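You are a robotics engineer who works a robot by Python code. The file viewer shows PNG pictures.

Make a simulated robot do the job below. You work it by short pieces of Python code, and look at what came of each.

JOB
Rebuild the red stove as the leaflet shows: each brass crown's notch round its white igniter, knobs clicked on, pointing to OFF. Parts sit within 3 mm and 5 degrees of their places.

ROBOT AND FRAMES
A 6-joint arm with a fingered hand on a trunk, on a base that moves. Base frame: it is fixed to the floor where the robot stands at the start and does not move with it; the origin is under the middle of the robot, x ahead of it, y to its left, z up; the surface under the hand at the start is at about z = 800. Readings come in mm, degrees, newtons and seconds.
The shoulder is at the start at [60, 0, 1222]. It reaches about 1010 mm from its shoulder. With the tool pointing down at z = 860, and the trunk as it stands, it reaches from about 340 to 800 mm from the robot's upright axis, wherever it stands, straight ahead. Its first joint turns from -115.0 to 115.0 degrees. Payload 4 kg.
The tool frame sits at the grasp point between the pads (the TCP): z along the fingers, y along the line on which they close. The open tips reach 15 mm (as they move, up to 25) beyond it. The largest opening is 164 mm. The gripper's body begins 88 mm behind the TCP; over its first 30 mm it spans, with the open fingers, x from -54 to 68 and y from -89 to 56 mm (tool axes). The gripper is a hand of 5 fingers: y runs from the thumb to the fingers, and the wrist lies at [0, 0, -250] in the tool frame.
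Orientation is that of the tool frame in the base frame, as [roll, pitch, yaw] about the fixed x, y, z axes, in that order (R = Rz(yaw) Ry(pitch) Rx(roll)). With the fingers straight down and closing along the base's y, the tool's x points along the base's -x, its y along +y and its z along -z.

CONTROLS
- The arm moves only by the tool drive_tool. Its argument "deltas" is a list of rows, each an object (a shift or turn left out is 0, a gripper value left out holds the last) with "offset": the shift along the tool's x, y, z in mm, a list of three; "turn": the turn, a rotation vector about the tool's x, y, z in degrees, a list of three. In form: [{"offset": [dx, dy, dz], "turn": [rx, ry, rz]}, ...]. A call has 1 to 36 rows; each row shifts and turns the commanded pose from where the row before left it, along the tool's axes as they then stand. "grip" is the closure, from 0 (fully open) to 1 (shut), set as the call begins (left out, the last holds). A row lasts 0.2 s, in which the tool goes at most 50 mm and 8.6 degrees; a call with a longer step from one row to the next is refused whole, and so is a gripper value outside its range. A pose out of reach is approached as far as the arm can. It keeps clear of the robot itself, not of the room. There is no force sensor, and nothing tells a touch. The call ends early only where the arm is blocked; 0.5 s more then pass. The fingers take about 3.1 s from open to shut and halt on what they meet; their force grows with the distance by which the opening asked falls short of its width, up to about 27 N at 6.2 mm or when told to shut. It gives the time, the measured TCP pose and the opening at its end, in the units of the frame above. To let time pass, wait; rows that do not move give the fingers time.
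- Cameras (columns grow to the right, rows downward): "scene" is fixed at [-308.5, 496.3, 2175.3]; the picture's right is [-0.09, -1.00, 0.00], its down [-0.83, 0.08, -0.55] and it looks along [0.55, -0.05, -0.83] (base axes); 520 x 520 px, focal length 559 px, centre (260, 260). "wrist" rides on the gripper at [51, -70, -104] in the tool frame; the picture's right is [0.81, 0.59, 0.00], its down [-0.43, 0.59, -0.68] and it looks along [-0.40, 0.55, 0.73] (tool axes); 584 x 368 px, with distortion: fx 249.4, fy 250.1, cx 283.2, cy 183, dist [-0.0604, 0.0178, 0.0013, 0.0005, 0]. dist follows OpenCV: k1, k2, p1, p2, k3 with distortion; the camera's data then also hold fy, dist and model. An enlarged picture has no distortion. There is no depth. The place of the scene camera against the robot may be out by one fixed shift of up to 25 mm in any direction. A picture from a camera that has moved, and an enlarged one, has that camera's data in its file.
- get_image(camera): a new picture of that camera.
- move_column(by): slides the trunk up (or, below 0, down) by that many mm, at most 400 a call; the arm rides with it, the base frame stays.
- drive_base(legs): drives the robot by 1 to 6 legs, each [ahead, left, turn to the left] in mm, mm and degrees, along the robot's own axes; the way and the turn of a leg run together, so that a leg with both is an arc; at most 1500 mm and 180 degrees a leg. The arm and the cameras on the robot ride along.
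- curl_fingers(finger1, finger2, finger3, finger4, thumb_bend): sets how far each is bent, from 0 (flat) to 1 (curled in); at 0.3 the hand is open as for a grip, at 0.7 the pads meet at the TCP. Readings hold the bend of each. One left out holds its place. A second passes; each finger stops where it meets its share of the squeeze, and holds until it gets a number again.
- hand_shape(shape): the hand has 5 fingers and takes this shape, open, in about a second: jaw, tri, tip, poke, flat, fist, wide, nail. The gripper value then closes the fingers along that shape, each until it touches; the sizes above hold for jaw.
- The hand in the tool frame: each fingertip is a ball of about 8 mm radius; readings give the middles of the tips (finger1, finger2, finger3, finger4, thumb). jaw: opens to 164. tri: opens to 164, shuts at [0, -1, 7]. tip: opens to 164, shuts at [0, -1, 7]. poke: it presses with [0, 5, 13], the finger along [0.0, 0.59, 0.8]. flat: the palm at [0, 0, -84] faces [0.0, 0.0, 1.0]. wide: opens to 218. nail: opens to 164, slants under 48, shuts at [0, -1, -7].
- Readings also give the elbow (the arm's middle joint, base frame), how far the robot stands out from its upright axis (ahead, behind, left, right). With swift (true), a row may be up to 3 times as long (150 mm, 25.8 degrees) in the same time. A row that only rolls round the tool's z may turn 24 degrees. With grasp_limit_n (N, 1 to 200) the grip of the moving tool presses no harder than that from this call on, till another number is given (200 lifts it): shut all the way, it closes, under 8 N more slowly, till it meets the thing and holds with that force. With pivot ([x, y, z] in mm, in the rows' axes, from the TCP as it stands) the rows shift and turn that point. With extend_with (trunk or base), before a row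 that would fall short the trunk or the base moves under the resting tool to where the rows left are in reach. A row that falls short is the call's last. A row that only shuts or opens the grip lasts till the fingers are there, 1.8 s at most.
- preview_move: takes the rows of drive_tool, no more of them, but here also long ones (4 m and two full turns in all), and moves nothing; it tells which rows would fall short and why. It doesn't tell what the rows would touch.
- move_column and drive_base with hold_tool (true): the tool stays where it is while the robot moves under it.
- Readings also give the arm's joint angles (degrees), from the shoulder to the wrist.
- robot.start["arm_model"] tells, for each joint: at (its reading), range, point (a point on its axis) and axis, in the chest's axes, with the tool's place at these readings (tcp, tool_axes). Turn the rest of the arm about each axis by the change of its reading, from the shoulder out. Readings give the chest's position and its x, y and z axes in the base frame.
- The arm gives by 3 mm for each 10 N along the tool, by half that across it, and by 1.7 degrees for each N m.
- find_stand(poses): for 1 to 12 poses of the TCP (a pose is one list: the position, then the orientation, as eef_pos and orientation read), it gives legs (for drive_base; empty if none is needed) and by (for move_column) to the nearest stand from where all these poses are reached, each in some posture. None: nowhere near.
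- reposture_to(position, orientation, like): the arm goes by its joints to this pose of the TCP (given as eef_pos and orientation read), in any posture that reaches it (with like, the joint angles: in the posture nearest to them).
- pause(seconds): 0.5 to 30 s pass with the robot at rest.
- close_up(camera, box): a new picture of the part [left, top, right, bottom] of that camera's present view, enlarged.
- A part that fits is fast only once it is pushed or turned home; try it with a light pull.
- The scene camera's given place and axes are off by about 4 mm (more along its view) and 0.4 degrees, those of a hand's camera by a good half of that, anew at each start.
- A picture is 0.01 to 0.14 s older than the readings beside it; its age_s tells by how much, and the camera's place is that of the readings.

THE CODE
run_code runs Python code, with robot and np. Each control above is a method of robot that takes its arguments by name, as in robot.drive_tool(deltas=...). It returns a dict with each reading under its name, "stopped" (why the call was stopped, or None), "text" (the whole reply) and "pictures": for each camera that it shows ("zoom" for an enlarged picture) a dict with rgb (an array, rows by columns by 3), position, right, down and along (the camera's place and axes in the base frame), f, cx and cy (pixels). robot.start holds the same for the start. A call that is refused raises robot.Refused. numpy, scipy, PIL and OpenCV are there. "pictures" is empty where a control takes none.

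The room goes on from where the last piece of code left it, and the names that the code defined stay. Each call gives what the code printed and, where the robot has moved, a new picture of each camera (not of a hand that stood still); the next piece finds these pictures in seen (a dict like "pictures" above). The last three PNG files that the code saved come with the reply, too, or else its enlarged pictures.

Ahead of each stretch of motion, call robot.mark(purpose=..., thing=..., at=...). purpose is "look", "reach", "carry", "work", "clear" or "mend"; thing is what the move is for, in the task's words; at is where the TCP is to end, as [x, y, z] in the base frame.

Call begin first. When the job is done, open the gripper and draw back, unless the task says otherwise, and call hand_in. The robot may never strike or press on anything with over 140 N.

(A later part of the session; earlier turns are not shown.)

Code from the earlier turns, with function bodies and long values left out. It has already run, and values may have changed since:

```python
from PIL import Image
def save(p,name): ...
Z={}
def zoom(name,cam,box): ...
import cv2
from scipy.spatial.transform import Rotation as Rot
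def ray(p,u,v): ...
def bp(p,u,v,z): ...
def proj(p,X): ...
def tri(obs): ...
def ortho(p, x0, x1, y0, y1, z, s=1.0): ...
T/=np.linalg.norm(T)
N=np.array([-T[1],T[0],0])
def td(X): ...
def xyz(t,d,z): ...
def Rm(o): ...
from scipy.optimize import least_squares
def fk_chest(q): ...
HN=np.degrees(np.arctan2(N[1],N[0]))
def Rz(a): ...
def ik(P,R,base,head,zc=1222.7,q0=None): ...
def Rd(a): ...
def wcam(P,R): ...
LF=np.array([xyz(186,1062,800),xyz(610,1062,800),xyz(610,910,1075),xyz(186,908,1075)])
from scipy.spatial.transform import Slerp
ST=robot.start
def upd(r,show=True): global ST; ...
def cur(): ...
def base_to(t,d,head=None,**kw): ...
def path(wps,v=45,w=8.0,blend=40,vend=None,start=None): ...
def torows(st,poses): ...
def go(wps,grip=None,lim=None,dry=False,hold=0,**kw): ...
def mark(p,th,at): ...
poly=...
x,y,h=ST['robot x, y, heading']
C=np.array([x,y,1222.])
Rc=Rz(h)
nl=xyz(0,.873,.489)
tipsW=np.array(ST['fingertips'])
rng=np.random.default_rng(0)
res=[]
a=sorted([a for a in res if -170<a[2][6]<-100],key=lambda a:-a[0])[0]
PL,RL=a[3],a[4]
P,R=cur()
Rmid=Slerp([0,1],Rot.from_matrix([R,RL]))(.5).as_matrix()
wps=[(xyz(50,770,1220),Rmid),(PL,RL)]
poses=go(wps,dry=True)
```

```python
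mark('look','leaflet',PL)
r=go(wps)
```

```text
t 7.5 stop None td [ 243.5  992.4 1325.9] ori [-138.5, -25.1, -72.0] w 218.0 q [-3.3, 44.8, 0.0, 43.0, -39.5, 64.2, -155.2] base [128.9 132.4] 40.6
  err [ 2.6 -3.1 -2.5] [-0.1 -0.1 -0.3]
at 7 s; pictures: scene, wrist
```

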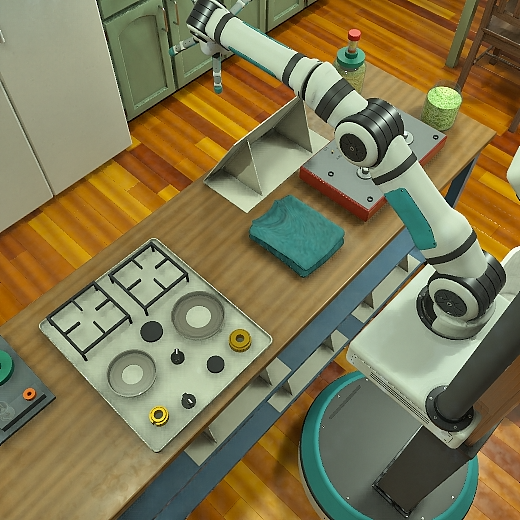

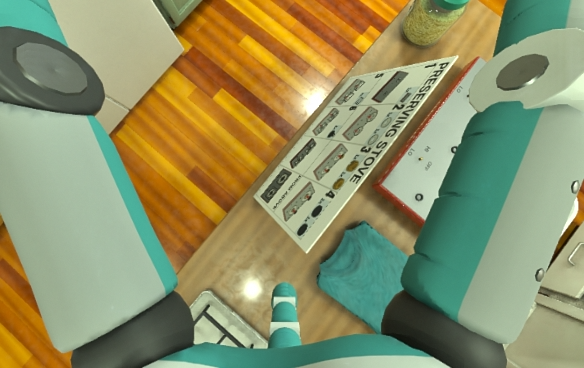

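```python
V2=dict(seen);W=seen['wrist']
tiles=[]
for cx_,cy_ in [(300,215),(290,170),(335,170),(330,125),(380,130),(370,85),(420,80),(345,205),(410,115)]:
    tiles.append(zoom('lf%d_%d'%(cx_,cy_),'wrist',[cx_-48,cy_-31,cx_+49,cy_+30]))
zoom('v2_st','wrist',[365,130,465,230])
cs=[(459,55),(306,253),(254,197),(351,78)]  # TL,TR,BR,BL as read
def und(p,u,v):
    o,d=ray(p,u,v);return d
Wd,Hd=1700,1260
src=np.array([[und(W,*c)@W['right']/(und(W,*c)@W['along']),und(W,*c)@W['down']/(und(W,*c)@W['along'])] for c in cs],np.float32)
Hm=cv2.getPerspectiveTransform(np.array([[0,0],[Wd,0],[Wd,Hd],[0,Hd]],np.float32),src)
gx,gy=np.meshgrid(np.arange(Wd),np.arange(Hd));g=cv2.perspectiveTransform(np.stack([gx,gy],-1).astype('float32'),Hm)
out=np.zeros((Hd,Wd,3),np.uint8);best=np.full((Hd,Wd),-1e9)
for t_ in tiles:
    D=g[...,0,None]*W['right']+g[...,1,None]*W['down']+W['along']
    uv=proj(t_,(D*100+t_['position']).reshape(-1,3)).reshape(Hd,Wd,2).astype('float32')
    h_,w_=t_['rgb'].shape[:2];m=np.minimum(np.minimum(uv[...,0],w_-uv[...,0]),np.minimum(uv[...,1],h_-uv[...,1]))
    im=cv2.remap(t_['rgb'].astype('uint8'),uv[...,0],uv[...,1],cv2.INTER_CUBIC);k=m>best;out[k]=im[k];best[k]=m[k]
Image.fromarray(out).save('leaf.png')
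```

```text
at 7 s; pictures: leaf.png
```

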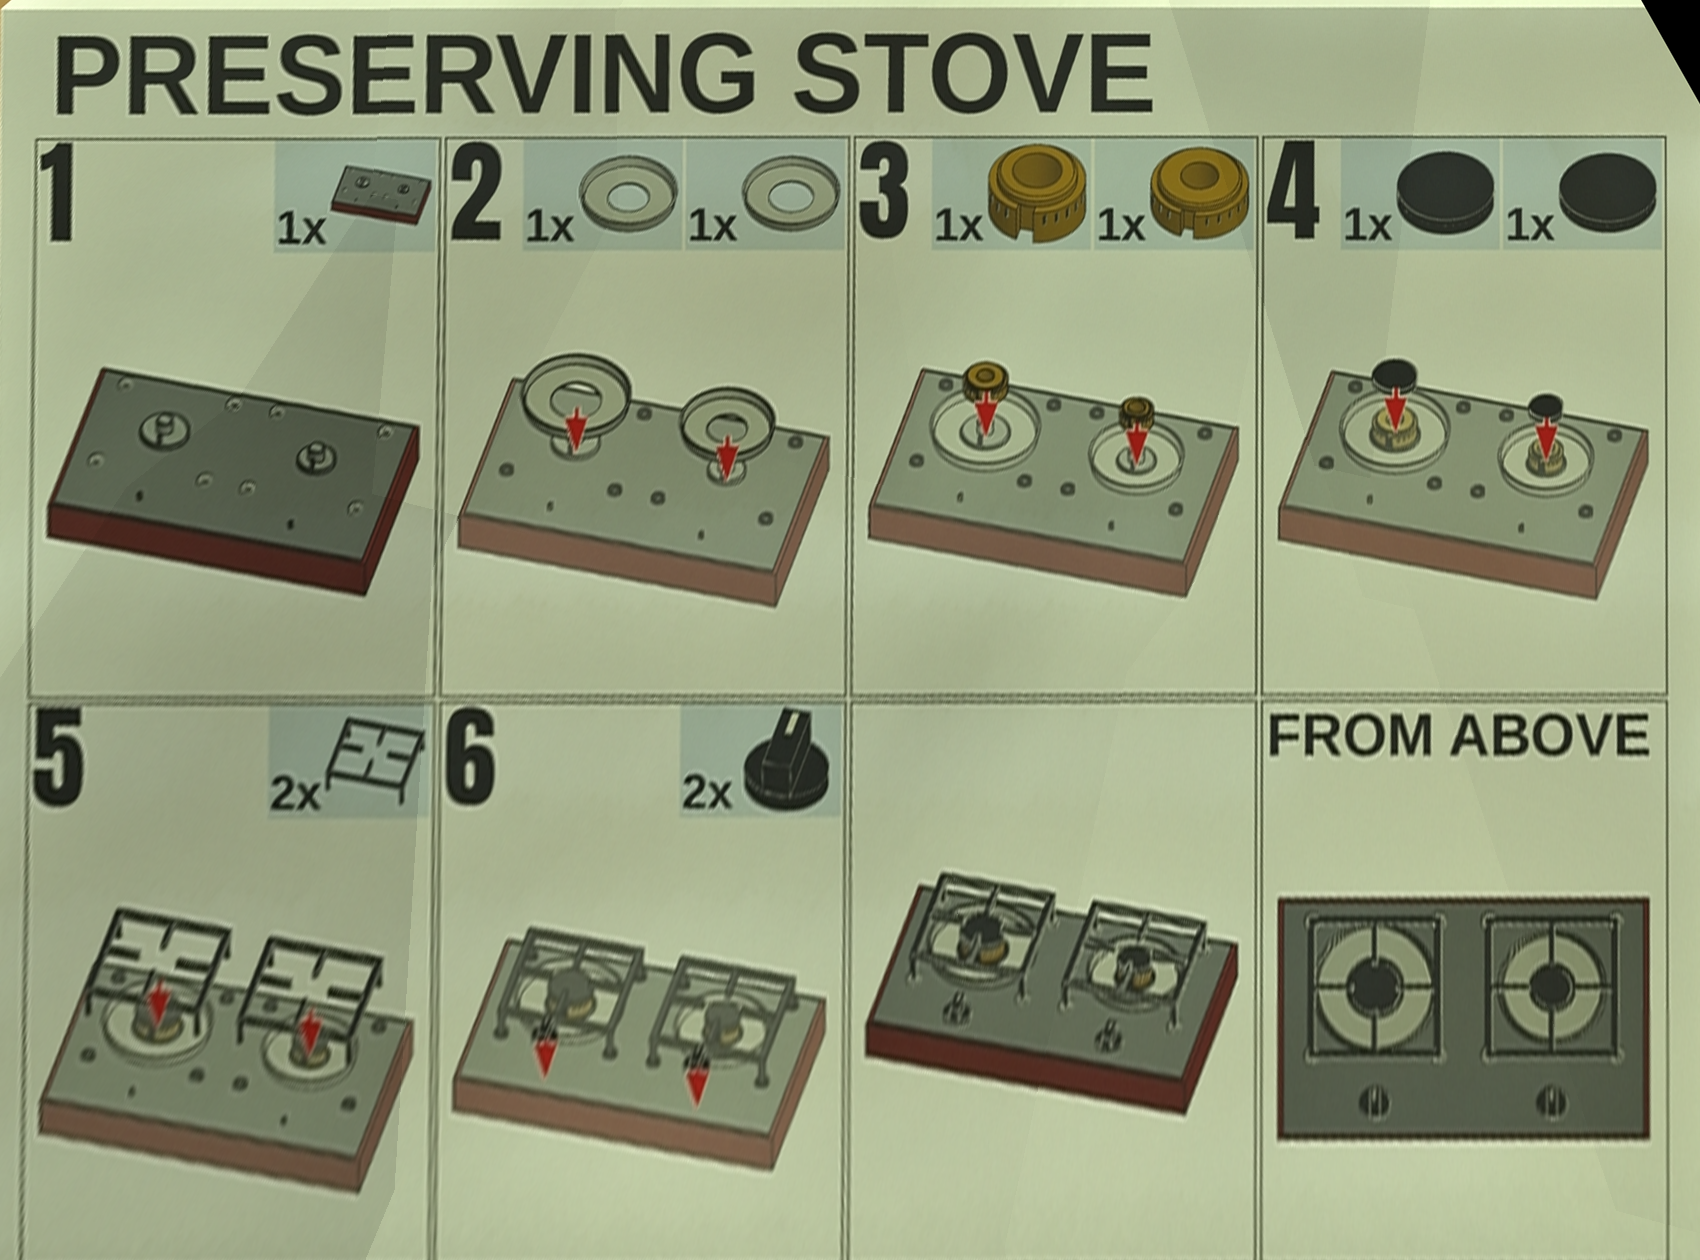

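```python
zoom('s3','scene',[315,150,400,235]);zoom('s4','scene',[365,95,450,180])
Image.fromarray(Z['v2_st']['rgb'].astype('uint8')).save('a.png')
Image.fromarray(Z['s3']['rgb'].astype('uint8')).save('b.png')
Image.fromarray(cv2.resize(out[880:1160,1260:1670],None,fx=2.5,fy=2.5,interpolation=cv2.INTER_CUBIC)).save('c.png')
```

```text
at 7 s; pictures: a.png, b.png, c.png
```

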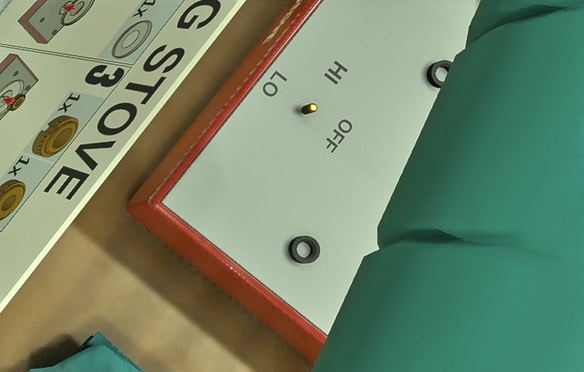

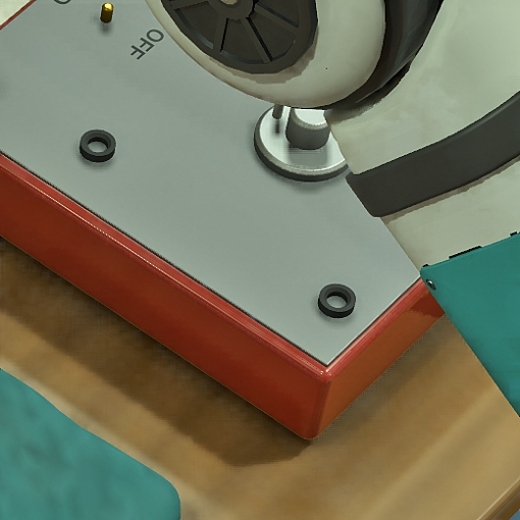

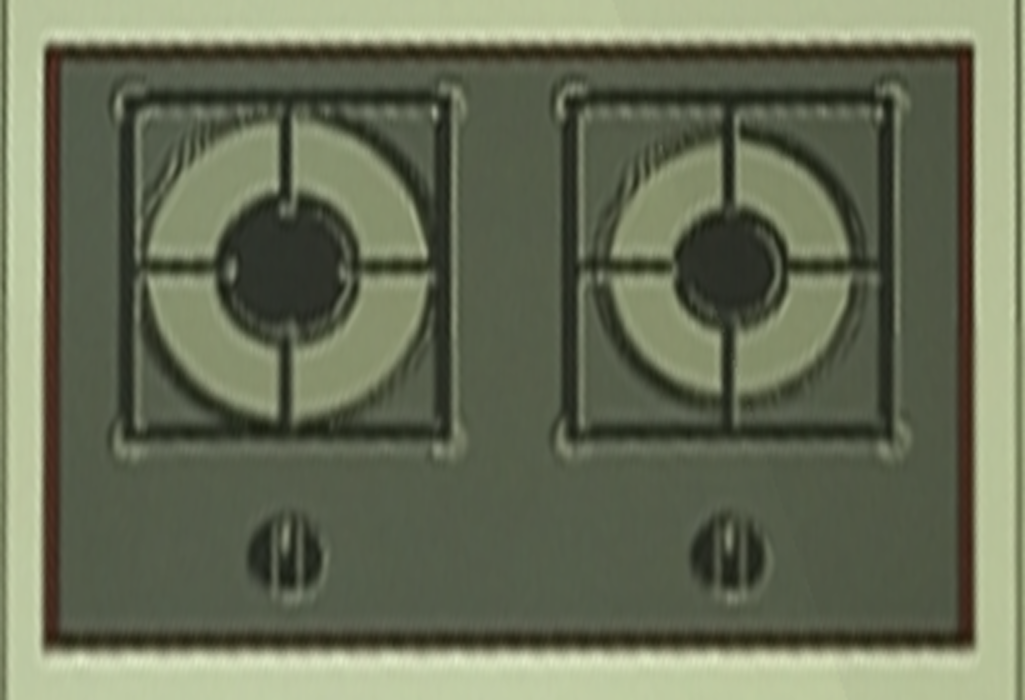

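```python
def adj(p,dp,dr,local=False):
    M=np.stack([p['right'],p['down'],p['along']],1);U,_,Vt=np.linalg.svd(M);M=U@Vt
    q=dict(p)
    if local: pos=p['position']+M@dp;M=M@Rot.from_rotvec(np.radians(dr)).as_matrix()
    else: pos=p['position']+dp;M=Rot.from_rotvec(np.radians(dr)).as_matrix()@M
    q.update(position=pos,right=M[:,0],down=M[:,1],along=M[:,2]);return q
def isscene(p): return p['position'][2]>2000
def vkey(p): return tuple(np.round(p['position'],1))
OBS={
'crLtop':[('cr1',259.5,242.5),('v1_crL',273,217)],
'crStop':[('cr2',174.5,217),('v1_crS',312,302)],
'knAw':[('mid',217,241),('v1_bS',324,46.5)],
'knBw':[('cr2',408,118),('v1_crS',331,127)],
'bLh':[('b1',250,271),('v1_bL',294,194)],
'gfoot':[('g1',479,296),('v1_g',210,21),('wc',226,156)],
'gfoot2':[('g1',243,491),('v1_g',364,146)],
'stemLtop':[('s2',230,130),('wb',85,292),('v2_st',313,108)],
'so6':[('s3',97,142),('v2_st',304,250)],
'offL':[('s2',269,166),('wb',68,242),('v2_st',340,135)],
'hiL':[('s2',267,108),('v2_st',335,72),('wb',21,271)],
}
CAL=dict(sp=np.zeros(3),sr=np.zeros(3),wp=np.zeros(3),wr=np.zeros(3),views={})
def cal(p,view=True):
    if isscene(p): return adj(p,CAL['sp'],CAL['sr'])
    q=adj(p,CAL['wp'],CAL['wr'],True)
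    if view and vkey(p) in CAL['views']: v=CAL['views'][vkey(p)];q=adj(q,v[:3],v[3:])
    return q
def bundle(OBS,show=True):
    names=list(OBS);vk=sorted({vkey(Z[o[0]]) for n in names for o in OBS[n] if not isscene(Z[o[0]])})
    X0=np.array([tri([(cal(Z[a]),u,v) for a,u,v in OBS[n]])[0] for n in names])
    def f(x):
        CAL.update(sp=x[0:3],sr=x[3:6],wp=x[6:9],wr=x[9:12],views={k:x[12+6*i:18+6*i] for i,k in enumerate(vk)})
        X=x[12+6*len(vk):].reshape(-1,3);r=[x[0:3]/12,x[3:6]/.3,x[6:9]/1.7,x[9:12]/.2]
        for k in vk: r+=[CAL['views'][k][:3]/.8,CAL['views'][k][3:]/.1]
        for n,Xi in zip(names,X):
            for a,u,v in OBS[n]: r.append((proj(cal(Z[a]),Xi)[0]-[u,v])/1.2)
        return np.concatenate(r)
    s=least_squares(f,np.r_[np.zeros(12+6*len(vk)),X0.ravel()],loss='soft_l1',f_scale=2);f(s.x)
    X=dict(zip(names,s.x[12+6*len(vk):].reshape(-1,3)))
    if show:
        sd=np.sqrt(np.diag(np.linalg.inv(s.jac.T@s.jac)))
        print('scene',CAL['sp'],CAL['sr'].round(2).tolist(),'wrist',CAL['wp'],CAL['wr'].round(2).tolist(),'sd',sd[:12].round(2).tolist())
        for n in names: print(n,td(X[n]),[(proj(cal(Z[a]),X[n])[0]-[u,v]).round(1).tolist() for a,u,v in OBS[n]])
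    return X
X=bundle(OBS)
```

```text
scene [  3.8 -12.2  -9.9] [-0.05, -0.12, 0.34] wrist [0.2 0.1 0.2] [0.01, -0.01, -0.01] sd [6.57, 5.41, 8.4, 0.23, 0.23, 0.15, 1.4, 1.55, 1.61, 0.18, 0.12, 0.16]
crLtop [-133.5  572.5  828.4] [[-0.4, -0.2], [0.2, -0.3]]
crStop [-413.8  573.5  829.1] [[0.1, 0.1], [-0.1, 0.1]]
knAw [-272.9  664.8  829.9] [[-0.2, -0.2], [0.1, -0.1]]
knBw [-338.8  542.4  829.6] [[0.5, 0.3], [-0.3, 0.4]]
bLh [-157.9  708.4  805.3] [[0.6, 0.7], [-0.7, 0.6]]
gfoot [-101.4  813.   808.1] [[-0.2, -0.9], [0.6, -0.3], [0.3, -0.4]]
gfoot2 [-251.4  814.9  806. ] [[-0.1, -0.3], [0.4, -0.3]]
stemLtop [519.9 800.3 876.7] [[0.4, 0.2], [-0.0, 0.3], [-0.4, -0.1]]
so6 [445.2 746.4 873.8] [[-0.8, 0.5], [1.1, -0.5]]
offL [520.3 773.6 869.1] [[0.2, -0.2], [-0.4, -0.0], [-1.0, 0.5]]
hiL [552.6 801.2 868.6] [[-0.1, -0.3], [0.5, -0.0], [0.3, -0.2]]
at 7 s; pictures: none, as the robot has not moved
```

```python
from scipy.ndimage import map_coordinates,gaussian_filter
def circ(c,r,a=None):
    a=np.radians(np.arange(0,360,4.)) if a is None else a
    return np.array(c)+r*(np.outer(np.cos(a),N)-np.outer(np.sin(a),T))  # angle from +d, to the left
def edges(p,c,r,win=6,arcs=None,sign=0,thr=3):
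    a=np.arange(0,360,3.)
    if arcs is not None: a=np.array([k for k in a if any((k-lo)%360<=(hi-lo) for lo,hi in arcs)])
    a=np.radians(a);uv=proj(p,circ(c,r,a));tg=proj(p,circ(c,r,a+.01))-uv;tg/=np.linalg.norm(tg,axis=1)[:,None]
    nr=np.stack([tg[:,1],-tg[:,0]],1);nr*=np.sign(((uv-proj(p,c))*nr).sum(1))[:,None]
    im=gaussian_filter(p['rgb'].astype(float),(.7,.7,0));s=np.arange(-win-1,win+1.01,.25);out=[]
    for k in range(len(a)):
        pts=uv[k]+s[:,None]*nr[k]
        if pts.min()<1 or pts[:,0].max()>im.shape[1]-2 or pts[:,1].max()>im.shape[0]-2: continue
        pr=np.mean([np.stack([map_coordinates(im[...,ch],[(pts+o*tg[k])[:,1],(pts+o*tg[k])[:,0]],order=1) for ch in range(3)],1) for o in(-1.5,0,1.5)],0)
        g=(pr[8:]-pr[:-8])/2;gm=np.linalg.norm(g,axis=1)/1.7 if sign==0 else sign*g.mean(1)
        j=gm.argmax()
        if gm[j]<thr or j in(0,len(gm)-1): continue
        out.append(pts[j+4])
    return np.array(out).reshape(-1,2)
def rays(p,uv):
    if p.get('dist') is not None: return np.array([ray(p,*k)[1] for k in uv])
    d=np.outer((uv[:,0]-p['cx'])/p['f'],p['right'])+np.outer((uv[:,1]-p['cy'])/p['f'],p['down'])+p['along'];return d
def cres(p,uv,c,r):
    d=rays(p,uv);X=p['position']+d*((c[2]-p['position'][2])/d[:,2])[:,None];return np.linalg.norm(X[:,:2]-c[:2],axis=1)-r
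def fitc(views,c,r,free='xyzr',wins=(8,4,2.5),name=None,quiet=False):
    """views: list of (picture, arcs, sign); c in (t,d,z)"""
    x=np.r_[c,r].astype(float);idx=['xyzr'.index(k) for k in free]
    for win in wins:
        E=[edges(p,xyz(*x[:3]),x[3],win,arcs,sg) for p,arcs,sg in views]
        def f(y):
            xx=x.copy();xx[idx]=y;return np.concatenate([cres(v[0],e,xyz(*xx[:3]),xx[3]) for v,e in zip(views,E) if len(e)])
        s=least_squares(f,x[idx],loss='cauchy',f_scale=.3);x[idx]=s.x
    if not quiet: print(name,x.round(2).tolist(),'n',[len(e) for e in E],'med',np.median(abs(s.fun)).round(2))
    return x
def over(p,cs,name=None,pts=(),sc=1):
    im=cv2.resize(p['rgb'].astype('uint8'),None,fx=sc,fy=sc,interpolation=cv2.INTER_CUBIC)
    for i,x in enumerate(cs):
        for uv in proj(p,circ(xyz(*x[:3]),x[3],np.radians(np.arange(0,360,6.)))):
            cv2.circle(im,tuple(int(round(((a+.5)*sc-.5)*16)) for a in uv),16,[(255,0,0),(0,0,255),(255,0,255),(0,255,255),(255,128,0),(0,200,0)][i%6],-1,cv2.LINE_AA,4)
    for X in pts: cv2.drawMarker(im,tuple(int(round((a+.5)*sc-.5)) for a in proj(p,xyz(*X))[0]),(255,0,0),cv2.MARKER_CROSS,10)
    if name: Image.fromarray(im).save(name)
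    return im
def show(ims,name='o.png'):
    h=max(i.shape[0] for i in ims);Image.fromarray(np.hstack([np.pad(i,((0,h-i.shape[0]),(0,0),(0,0))) for i in ims])).save(name)
def C_(n): return cal(Z[n])
hole=fitc([(C_('b1'),None,-1),(C_('v1_bL'),None,0)],[-158,708,806],35,name='hole')
for z in (815,820,825):
    for p,pts in [(C_('b1'),[(69,262),(426,255),(250,103)]),(C_('v1_bL'),[(108,180),(473,200),(295,349)])]:
        print(z,[np.linalg.norm(bp(p,u,v,z)[:2]-xyz(*hole[:3])[:2]).round(1) for u,v in pts])
show([over(C_(n),[hole,np.r_[hole[:2],820,74.5],np.r_[hole[:2],804,74.5]],sc=1.5) for n in('b1','v1_bL')])
```

```text
hole [-158.7, 707.77, 807.98, 33.55] n [120, 101] med 0.17
815 [np.float64(75.1), np.float64(74.4), np.float64(77.8)]
815 [np.float64(75.5), np.float64(74.1), np.float64(78.4)]
820 [np.float64(74.2), np.float64(74.7), np.float64(74.8)]
820 [np.float64(74.4), np.float64(73.7), np.float64(73.9)]
825 [np.float64(73.5), np.float64(75.0), np.float64(71.9)]
825 [np.float64(73.4), np.float64(73.6), np.float64(69.5)]
at 7 s; pictures: o.png
```

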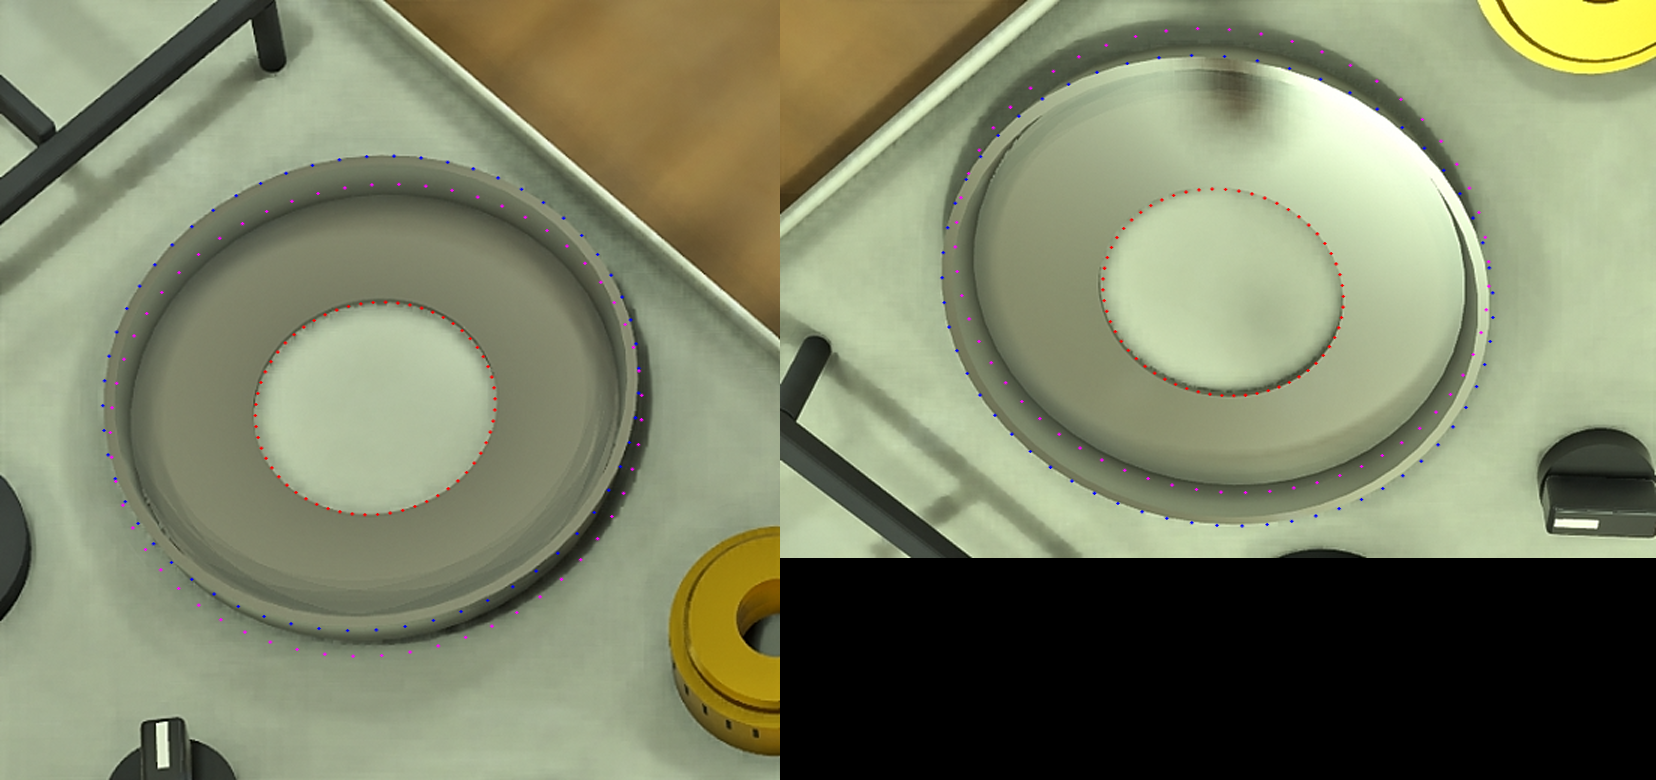

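```python
def Rc_(phi): return Rd(HN+phi+126)
def phi_of(R): 
    v=R@np.array([np.cos(np.radians(-54)),np.sin(np.radians(-54)),0]);return (np.degrees(np.arctan2(v[1],v[0]))-HN+180)%360-180
def bs(): return np.array(ST['robot x, y, heading'][:2]),ST['robot x, y, heading'][2],ST['chest position'][2]
print(phi_of(Rc_(-90)),phi_of(cur()[1]))
tgt=xyz(-158.5,708,900);Rt=Rc_(-90)
print(ik(tgt,Rt,*bs()))
P,R=cur();sl=Slerp([0,1],Rot.from_matrix([R,Rt]))
wps=[(xyz(-20,800,1170),sl(.6).as_matrix()),(xyz(-150,712,960),Rt),(tgt,Rt,30)]
poses=go(wps,dry=True)
for p,r_ in poses: tp=np.array([td(k) for k in p+tipsW@r_.T]);print(td(p),tp[:,2].min().round(),tp[:,1].max().round(),tp[:,0].max().round())
mark('reach','large drip pan',xyz(-158.5,708,828))
r=go(wps,grip=0.35);print(r['bend'],r['fingertips'])
```

```text
-90.0 -50.253602934605254
(array([-30.3,  49.4,   0. ,  88.6,  -0.1,  42.2, -96.6]), np.float64(6.821499068952216e-14))
18 rows
every row is in reach
fingertips at the last pose, as now bent (base frame): [[436.0, 472.0, 914.0], [315.0, 541.0, 914.0], [345.0, 678.0, 915.0], [484.0, 691.0, 915.0], [538.0, 564.0, 916.0]]
[ 234.1  985.6 1320.3] 1243.0 1073.0 324.0
[ 208.3  966.7 1305.1] 1232.0 1056.0 301.0
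[ 176.1  943.2 1286. ] 1218.0 1033.0 271.0
[ 144.   919.7 1267. ] 1205.0 1010.0 242.0
[ 111.8  896.2 1248. ] 1193.0 987.0 211.0
[  79.6  872.7 1228.9] 1180.0 963.0 181.0
[  47.4  849.2 1209.9] 1168.0 939.0 150.0
[  15.2  825.7 1190.8] 1156.0 918.0 118.0
[ -14.9  803.9 1168.6] 1140.0 900.0 88.0
[ -39.8  786.6 1138. ] 1116.0 886.0 63.0
[ -61.7  771.8 1102.6] 1087.0 874.0 40.0
[ -83.6  756.9 1067.2] 1058.0 861.0 17.0
[-105.5  742.1 1031.9] 1029.0 849.0 -6.0
[-127.4  727.3  996.5] 1001.0 837.0 -30.0
[-145.3  715.4  962.5] 971.0 826.0 -50.0
[-154.   710.1  931.8] 942.0 821.0 -59.0
[-157.3  708.6  908.5] 919.0 820.0 -62.0
[-158.5  708.   900. ] 910.0 819.0 -63.0
t 12.1 stop None td [-157.   707.8  901.4] ori [179.8, 0.3, -102.1] w 141.1 q [-30.2, 48.2, 0.0, 89.9, 0.4, 41.6, -97.6] base [128.9 132.4] 40.6
  err [ 1.5 -0.2  1.4] [0.3 0.1 0.4]
[0.36, 0.35, 0.35, 0.36, 0.36] [[75.2, -24.3, 6.8], [46.1, 64.3, 6.6], [-46.2, 64.1, 7.0], [-74.8, -23.3, 6.2], [0.0, -78.6, 6.7]]
at 12 s; pictures: scene, wrist
```

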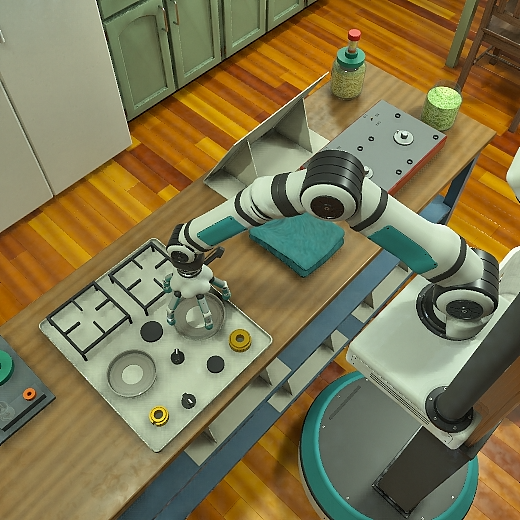

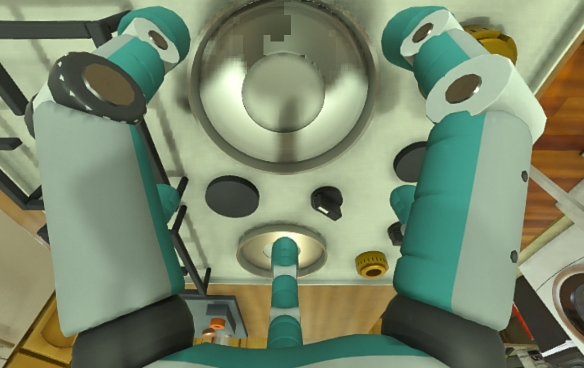

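```python
V3=dict(seen)
zoom('v3_bL','wrist',[140,0,430,183]);zoom('v3_mid','wrist',[195,160,355,260]);zoom('v3_crS','wrist',[300,200,420,290])
zoom('s5','scene',[350,95,435,180]);zoom('s6','scene',[375,100,460,185])
hole3=fitc([(C_('v3_bL'),None,0)],[-158,708,806],34,free='xyr',name='hole')
rim3=fitc([(C_('v3_bL'),[(20,160),(160,230),(-50,20)],0)],[-158,708,820.5],74,free='xyr',name='rim',wins=(5,3))
show([over(C_('v3_bL'),[hole3,rim3],sc=2)],'a.png');show([Z['v3_mid']['rgb'],Z['v3_crS']['rgb']],'b.png');show([Z['s5']['rgb'],Z['s6']['rgb']],'c.png')
```

```text
hole [-159.55, 704.57, 806.0, 34.46] n [111] med 0.07
rim [-158.71, 707.25, 820.5, 73.52] n [66] med 0.29
at 12 s; pictures: a.png, b.png, c.png
```

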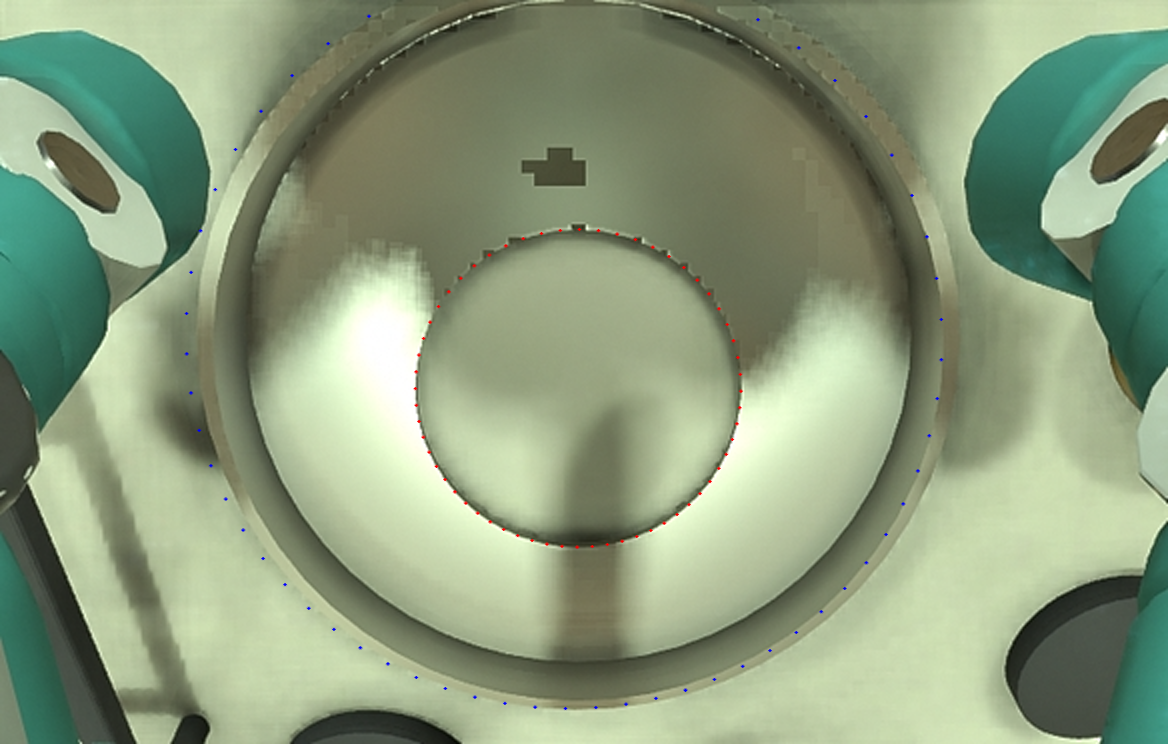

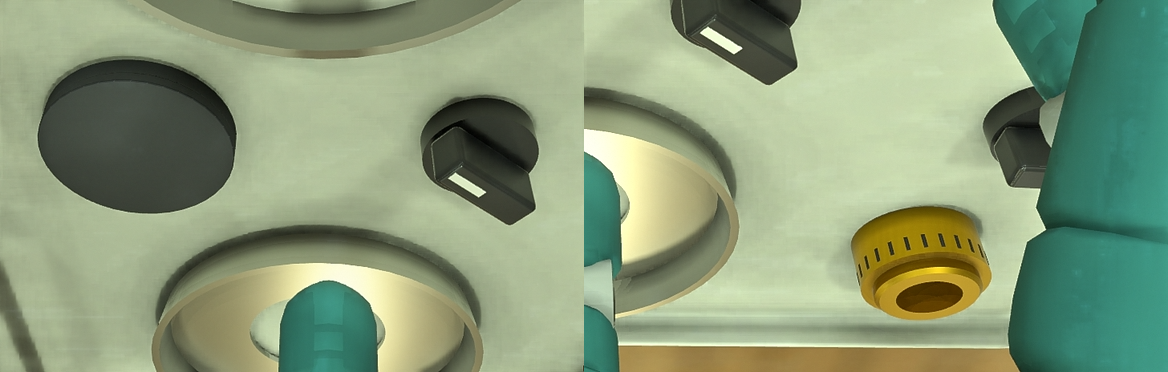

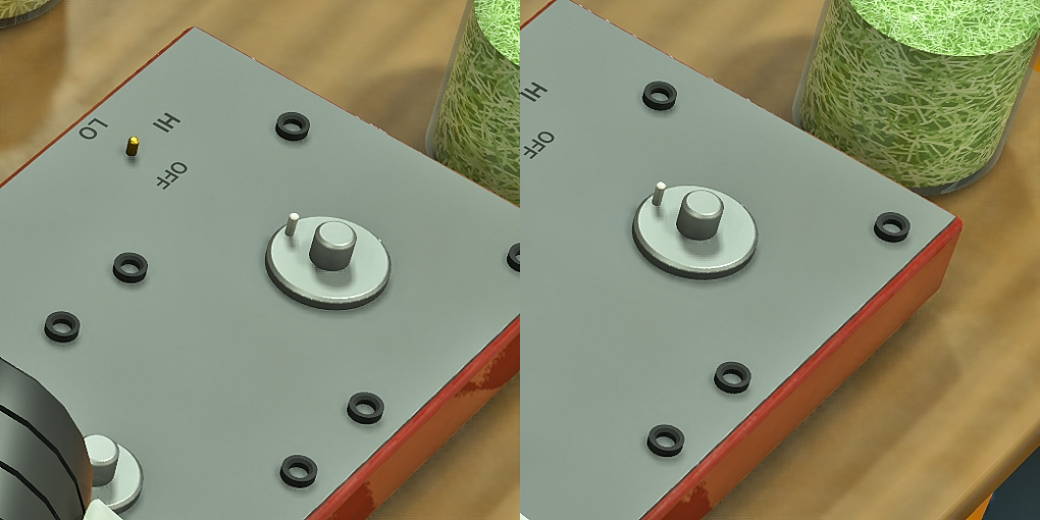

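```python
zoom('s7','scene',[383,117,423,157])
OBS['knAw'].append(('v3_mid',467,185));OBS['crStop'].append(('v3_crS',345.5,297));OBS['bLh']=[('b1',250,270.5),('v1_bL',294,194)]
uv=proj(C_('v3_bL'),xyz(*hole3[:3]))[0];OBS['bLh'].append(('v3_bL',uv[0],uv[1]))
uv=proj(C_('v1_bL'),xyz(*hole[:3]))[0];OBS['bLh'][1]=('v1_bL',uv[0],uv[1])
X=bundle(OBS)
zs=868.5
for n,(u,v) in dict(a=(292,124),b=(130,265),c=(62,324),d=(365,406),e=(298,468)).items(): print(n,td(bp(C_('s5'),u,v,zs+5)))
print(td(bp(C_('s6'),371.5,224,zs+5)),td(bp(C_('s3'),97,142,zs+5)),td(bp(C_('s3'),336,297,zs+5)))
bR=fitc([(C_('s7'),[(90,240)],0)],np.r_[td(bp(C_('s5'),328,266,zs))],34,free='xyr',name='baseR bottom',wins=(12,6,3))
show([over(C_('s7'),[bR],sc=2)])
```

```text
scene [  7.5 -13.  -16. ] [-0.15, -0.15, 0.39] wrist [-0.  -0.5 -0.6] [0.02, 0.0, 0.02] sd [5.79, 5.38, 7.44, 0.22, 0.24, 0.15, 1.27, 1.49, 1.44, 0.17, 0.11, 0.16]
crLtop [-131.4  571.1  831.3] [[-0.3, -0.2], [0.2, -0.3]]
crStop [-409.9  571.9  831.2] [[0.2, 0.1], [-0.1, -0.2], [-0.2, 0.3]]
knAw [-270.   662.5  832.5] [[0.1, -0.2], [0.3, 0.1], [-0.2, -0.2]]
knBw [-335.4  541.1  831.9] [[0.4, 0.2], [-0.2, 0.3]]
bLh [-156.5  705.2  811. ] [[0.2, 0.3], [-0.3, 0.3], [0.1, -0.1]]
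gfoot [-99.8 810.  810.5] [[-0.1, -0.4], [0.2, -0.2], [0.2, -0.3]]
gfoot2 [-248.7  811.7  808.4] [[-0.1, -0.1], [0.2, -0.1]]
stemLtop [520.8 800.1 876.2] [[0.4, 0.1], [-0.0, 0.2], [-0.4, 0.0]]
so6 [446.  746.2 873.6] [[-1.0, 0.6], [1.3, -0.6]]
offL [521.2 773.5 868.6] [[0.3, -0.1], [-0.4, 0.0], [-1.1, 0.5]]
hiL [553.5 801.  868.1] [[0.1, -0.4], [0.4, 0.0], [0.4, -0.2]]
a [802.2 749.8 873.5]
b [654.1 748.  873.5]
c [594.9 747.3 873.5]
d [655.9 598.9 873.5]
e [597.1 598.6 873.5]
[804.9 601.2 873.5] [446.7 746.1 873.5] [448.7 597.  873.5]
baseR bottom [730.64, 674.8, 868.5, 33.12] n [46] med 0.09
at 12 s; pictures: o.png
```

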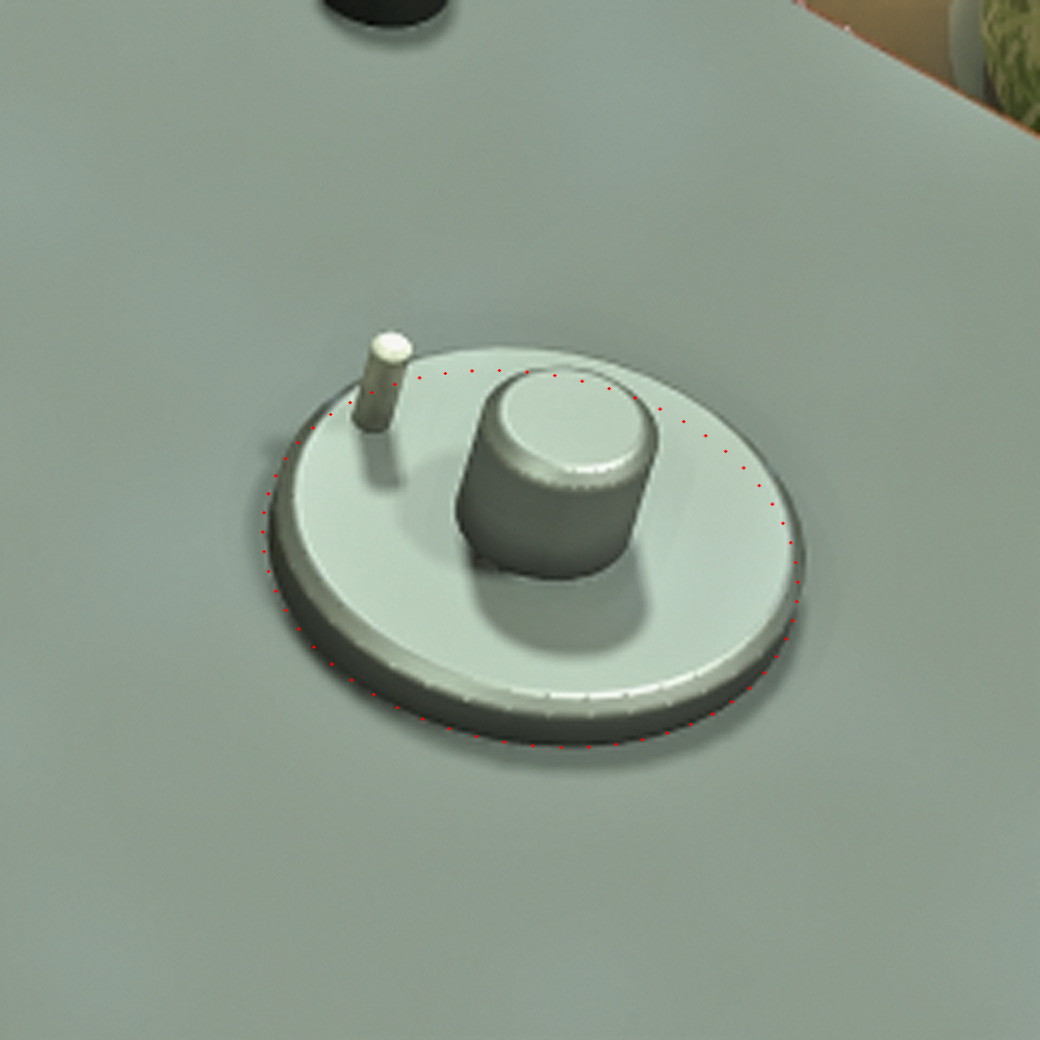

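```python
tgt=xyz(-157.8,705.2,826)
r=go([(tgt+[0,0,25],Rt,25),(tgt,Rt,14)],grip=0.235,blend=30);print(r['bend'],r['fingertips'])
zoom('v4_bL','wrist',[130,60,440,255])
h4=fitc([(C_('v4_bL'),None,0)],[-157.5,705,808],34,free='xyr',name='hole',wins=(14,8,4,2.5))
show([over(C_('v4_bL'),[h4],sc=2)])
```

```text
t 13.6 stop None td [-161.8  705.6  830. ] ori [-180.0, 0.4, -102.6] w 163.4 q [-30.5, 56.7, 0.0, 86.8, 0.0, 36.0, -96.4] base [128.9 132.4] 40.6
  err [-4.   0.4  4. ] [ 0.4 -0.1 -0.1]
[0.3, 0.29, 0.29, 0.29, 0.3] [[85.9, -27.6, 5.9], [54.1, 72.7, 5.8], [-53.4, 72.3, 6.3], [-86.0, -27.9, 5.7], [0.2, -92.2, 6.6]]
hole [-154.76, 698.79, 808.0, 37.24] n [31] med 0.26
at 14 s; pictures: scene, wrist, o.png
```

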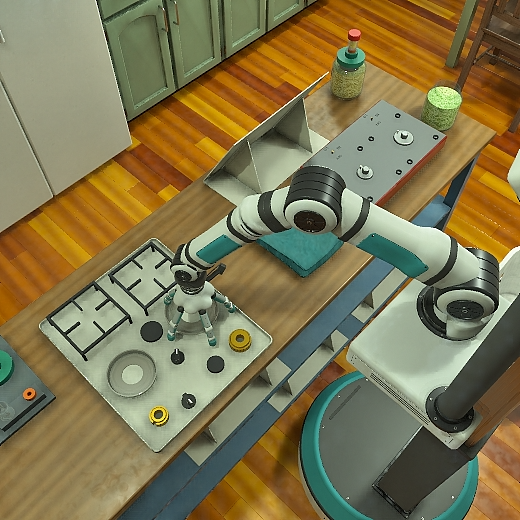

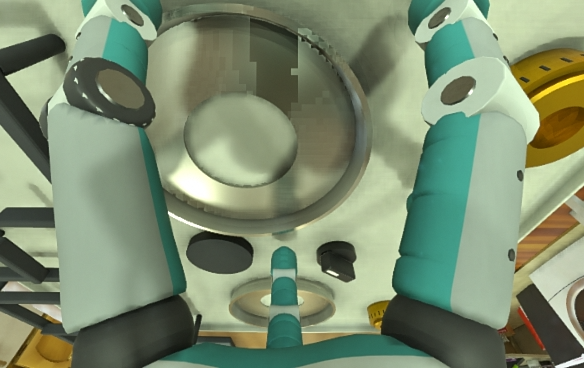

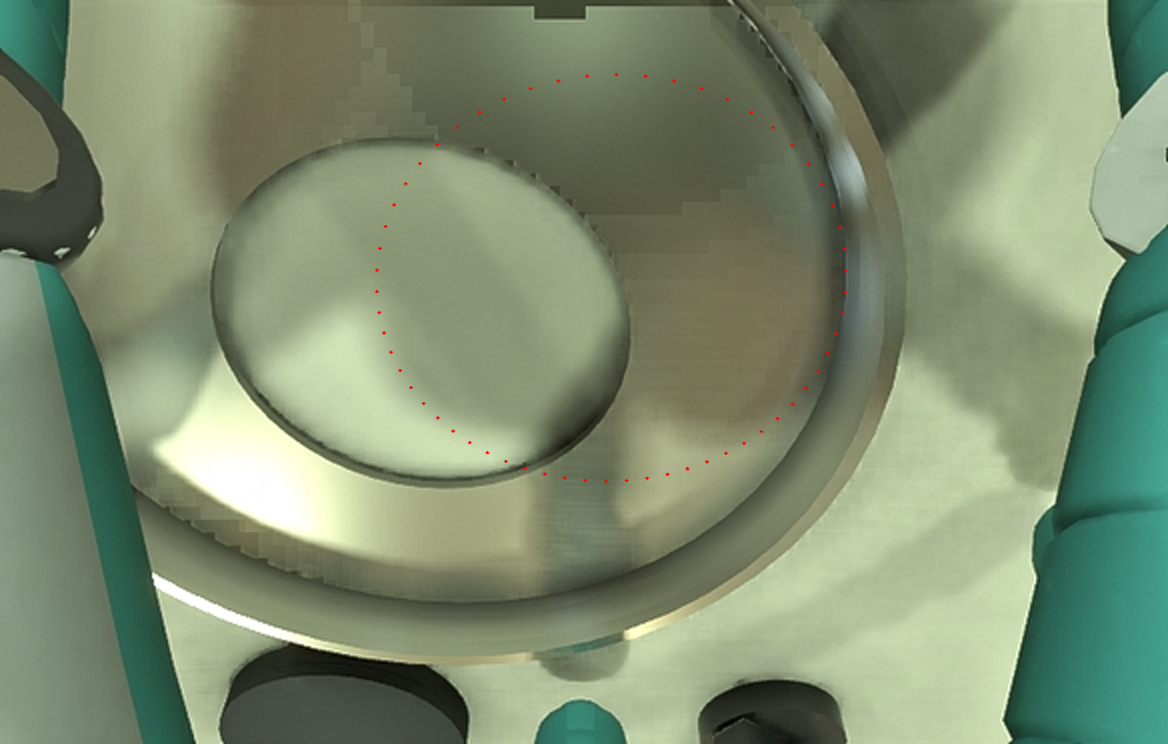

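```python
print(r['text'])
zoom('m1','scene',[150,265,250,365]);zoom('m2','scene',[160,285,210,335])
P,R=cur();tp=[td(k) for k in P+np.array(r['fingertips'])@R.T];print(np.array(tp))
show([over(C_('m1'),[[-157.8,705,822,74]],pts=tp,sc=2)],'a.png')
show([over(C_('m2'),[],pts=tp,sc=2)],'b.png')
show([over(cal(seen['wrist']),[[-157.8,705,822,74]],pts=tp,sc=2.5)],'c.png')
```

```text
clock: 13.6
eef_pos: [420.8, 589.0, 830.0]
orientation: [-180.0, 0.4, -102.6]
width: 163.4
shape: wide
bend: [0.3, 0.29, 0.29, 0.29, 0.3]
fingertips: [[85.9, -27.6, 5.9], [54.1, 72.7, 5.8], [-53.4, 72.3, 6.3], [-86.0, -27.9, 5.7], [0.2, -92.2, 6.6]]
joint angles: [-30.5, 56.7, 0.0, 86.8, 0.0, 36.0, -96.4]
elbow: [332.5, 326.6, 1383.5]
joints allow a turn about the tool's z of: [270.0, -70.0]
trunk travel left (down, up): [-750.0, 240.0]
robot x, y, heading: [184.6, -8.7, 40.6]
stands out: [667.0, 351.0, 402.0, 308.0]
chest position: [183.8, -9.3, 1221.1]
chest axes: [[0.7612, 0.6485, -0.0012], [-0.6485, 0.7612, -0.0018], [-0.0003, 0.0022, 1.0]]
[[ -89.1  652.1  823.5]
 [-189.   619.2  823.8]
 [-251.7  706.5  824.1]
 [-189.6  791.6  824.9]
 [ -87.   759.4  823.4]]
at 14 s; pictures: a.png, b.png, c.png
```

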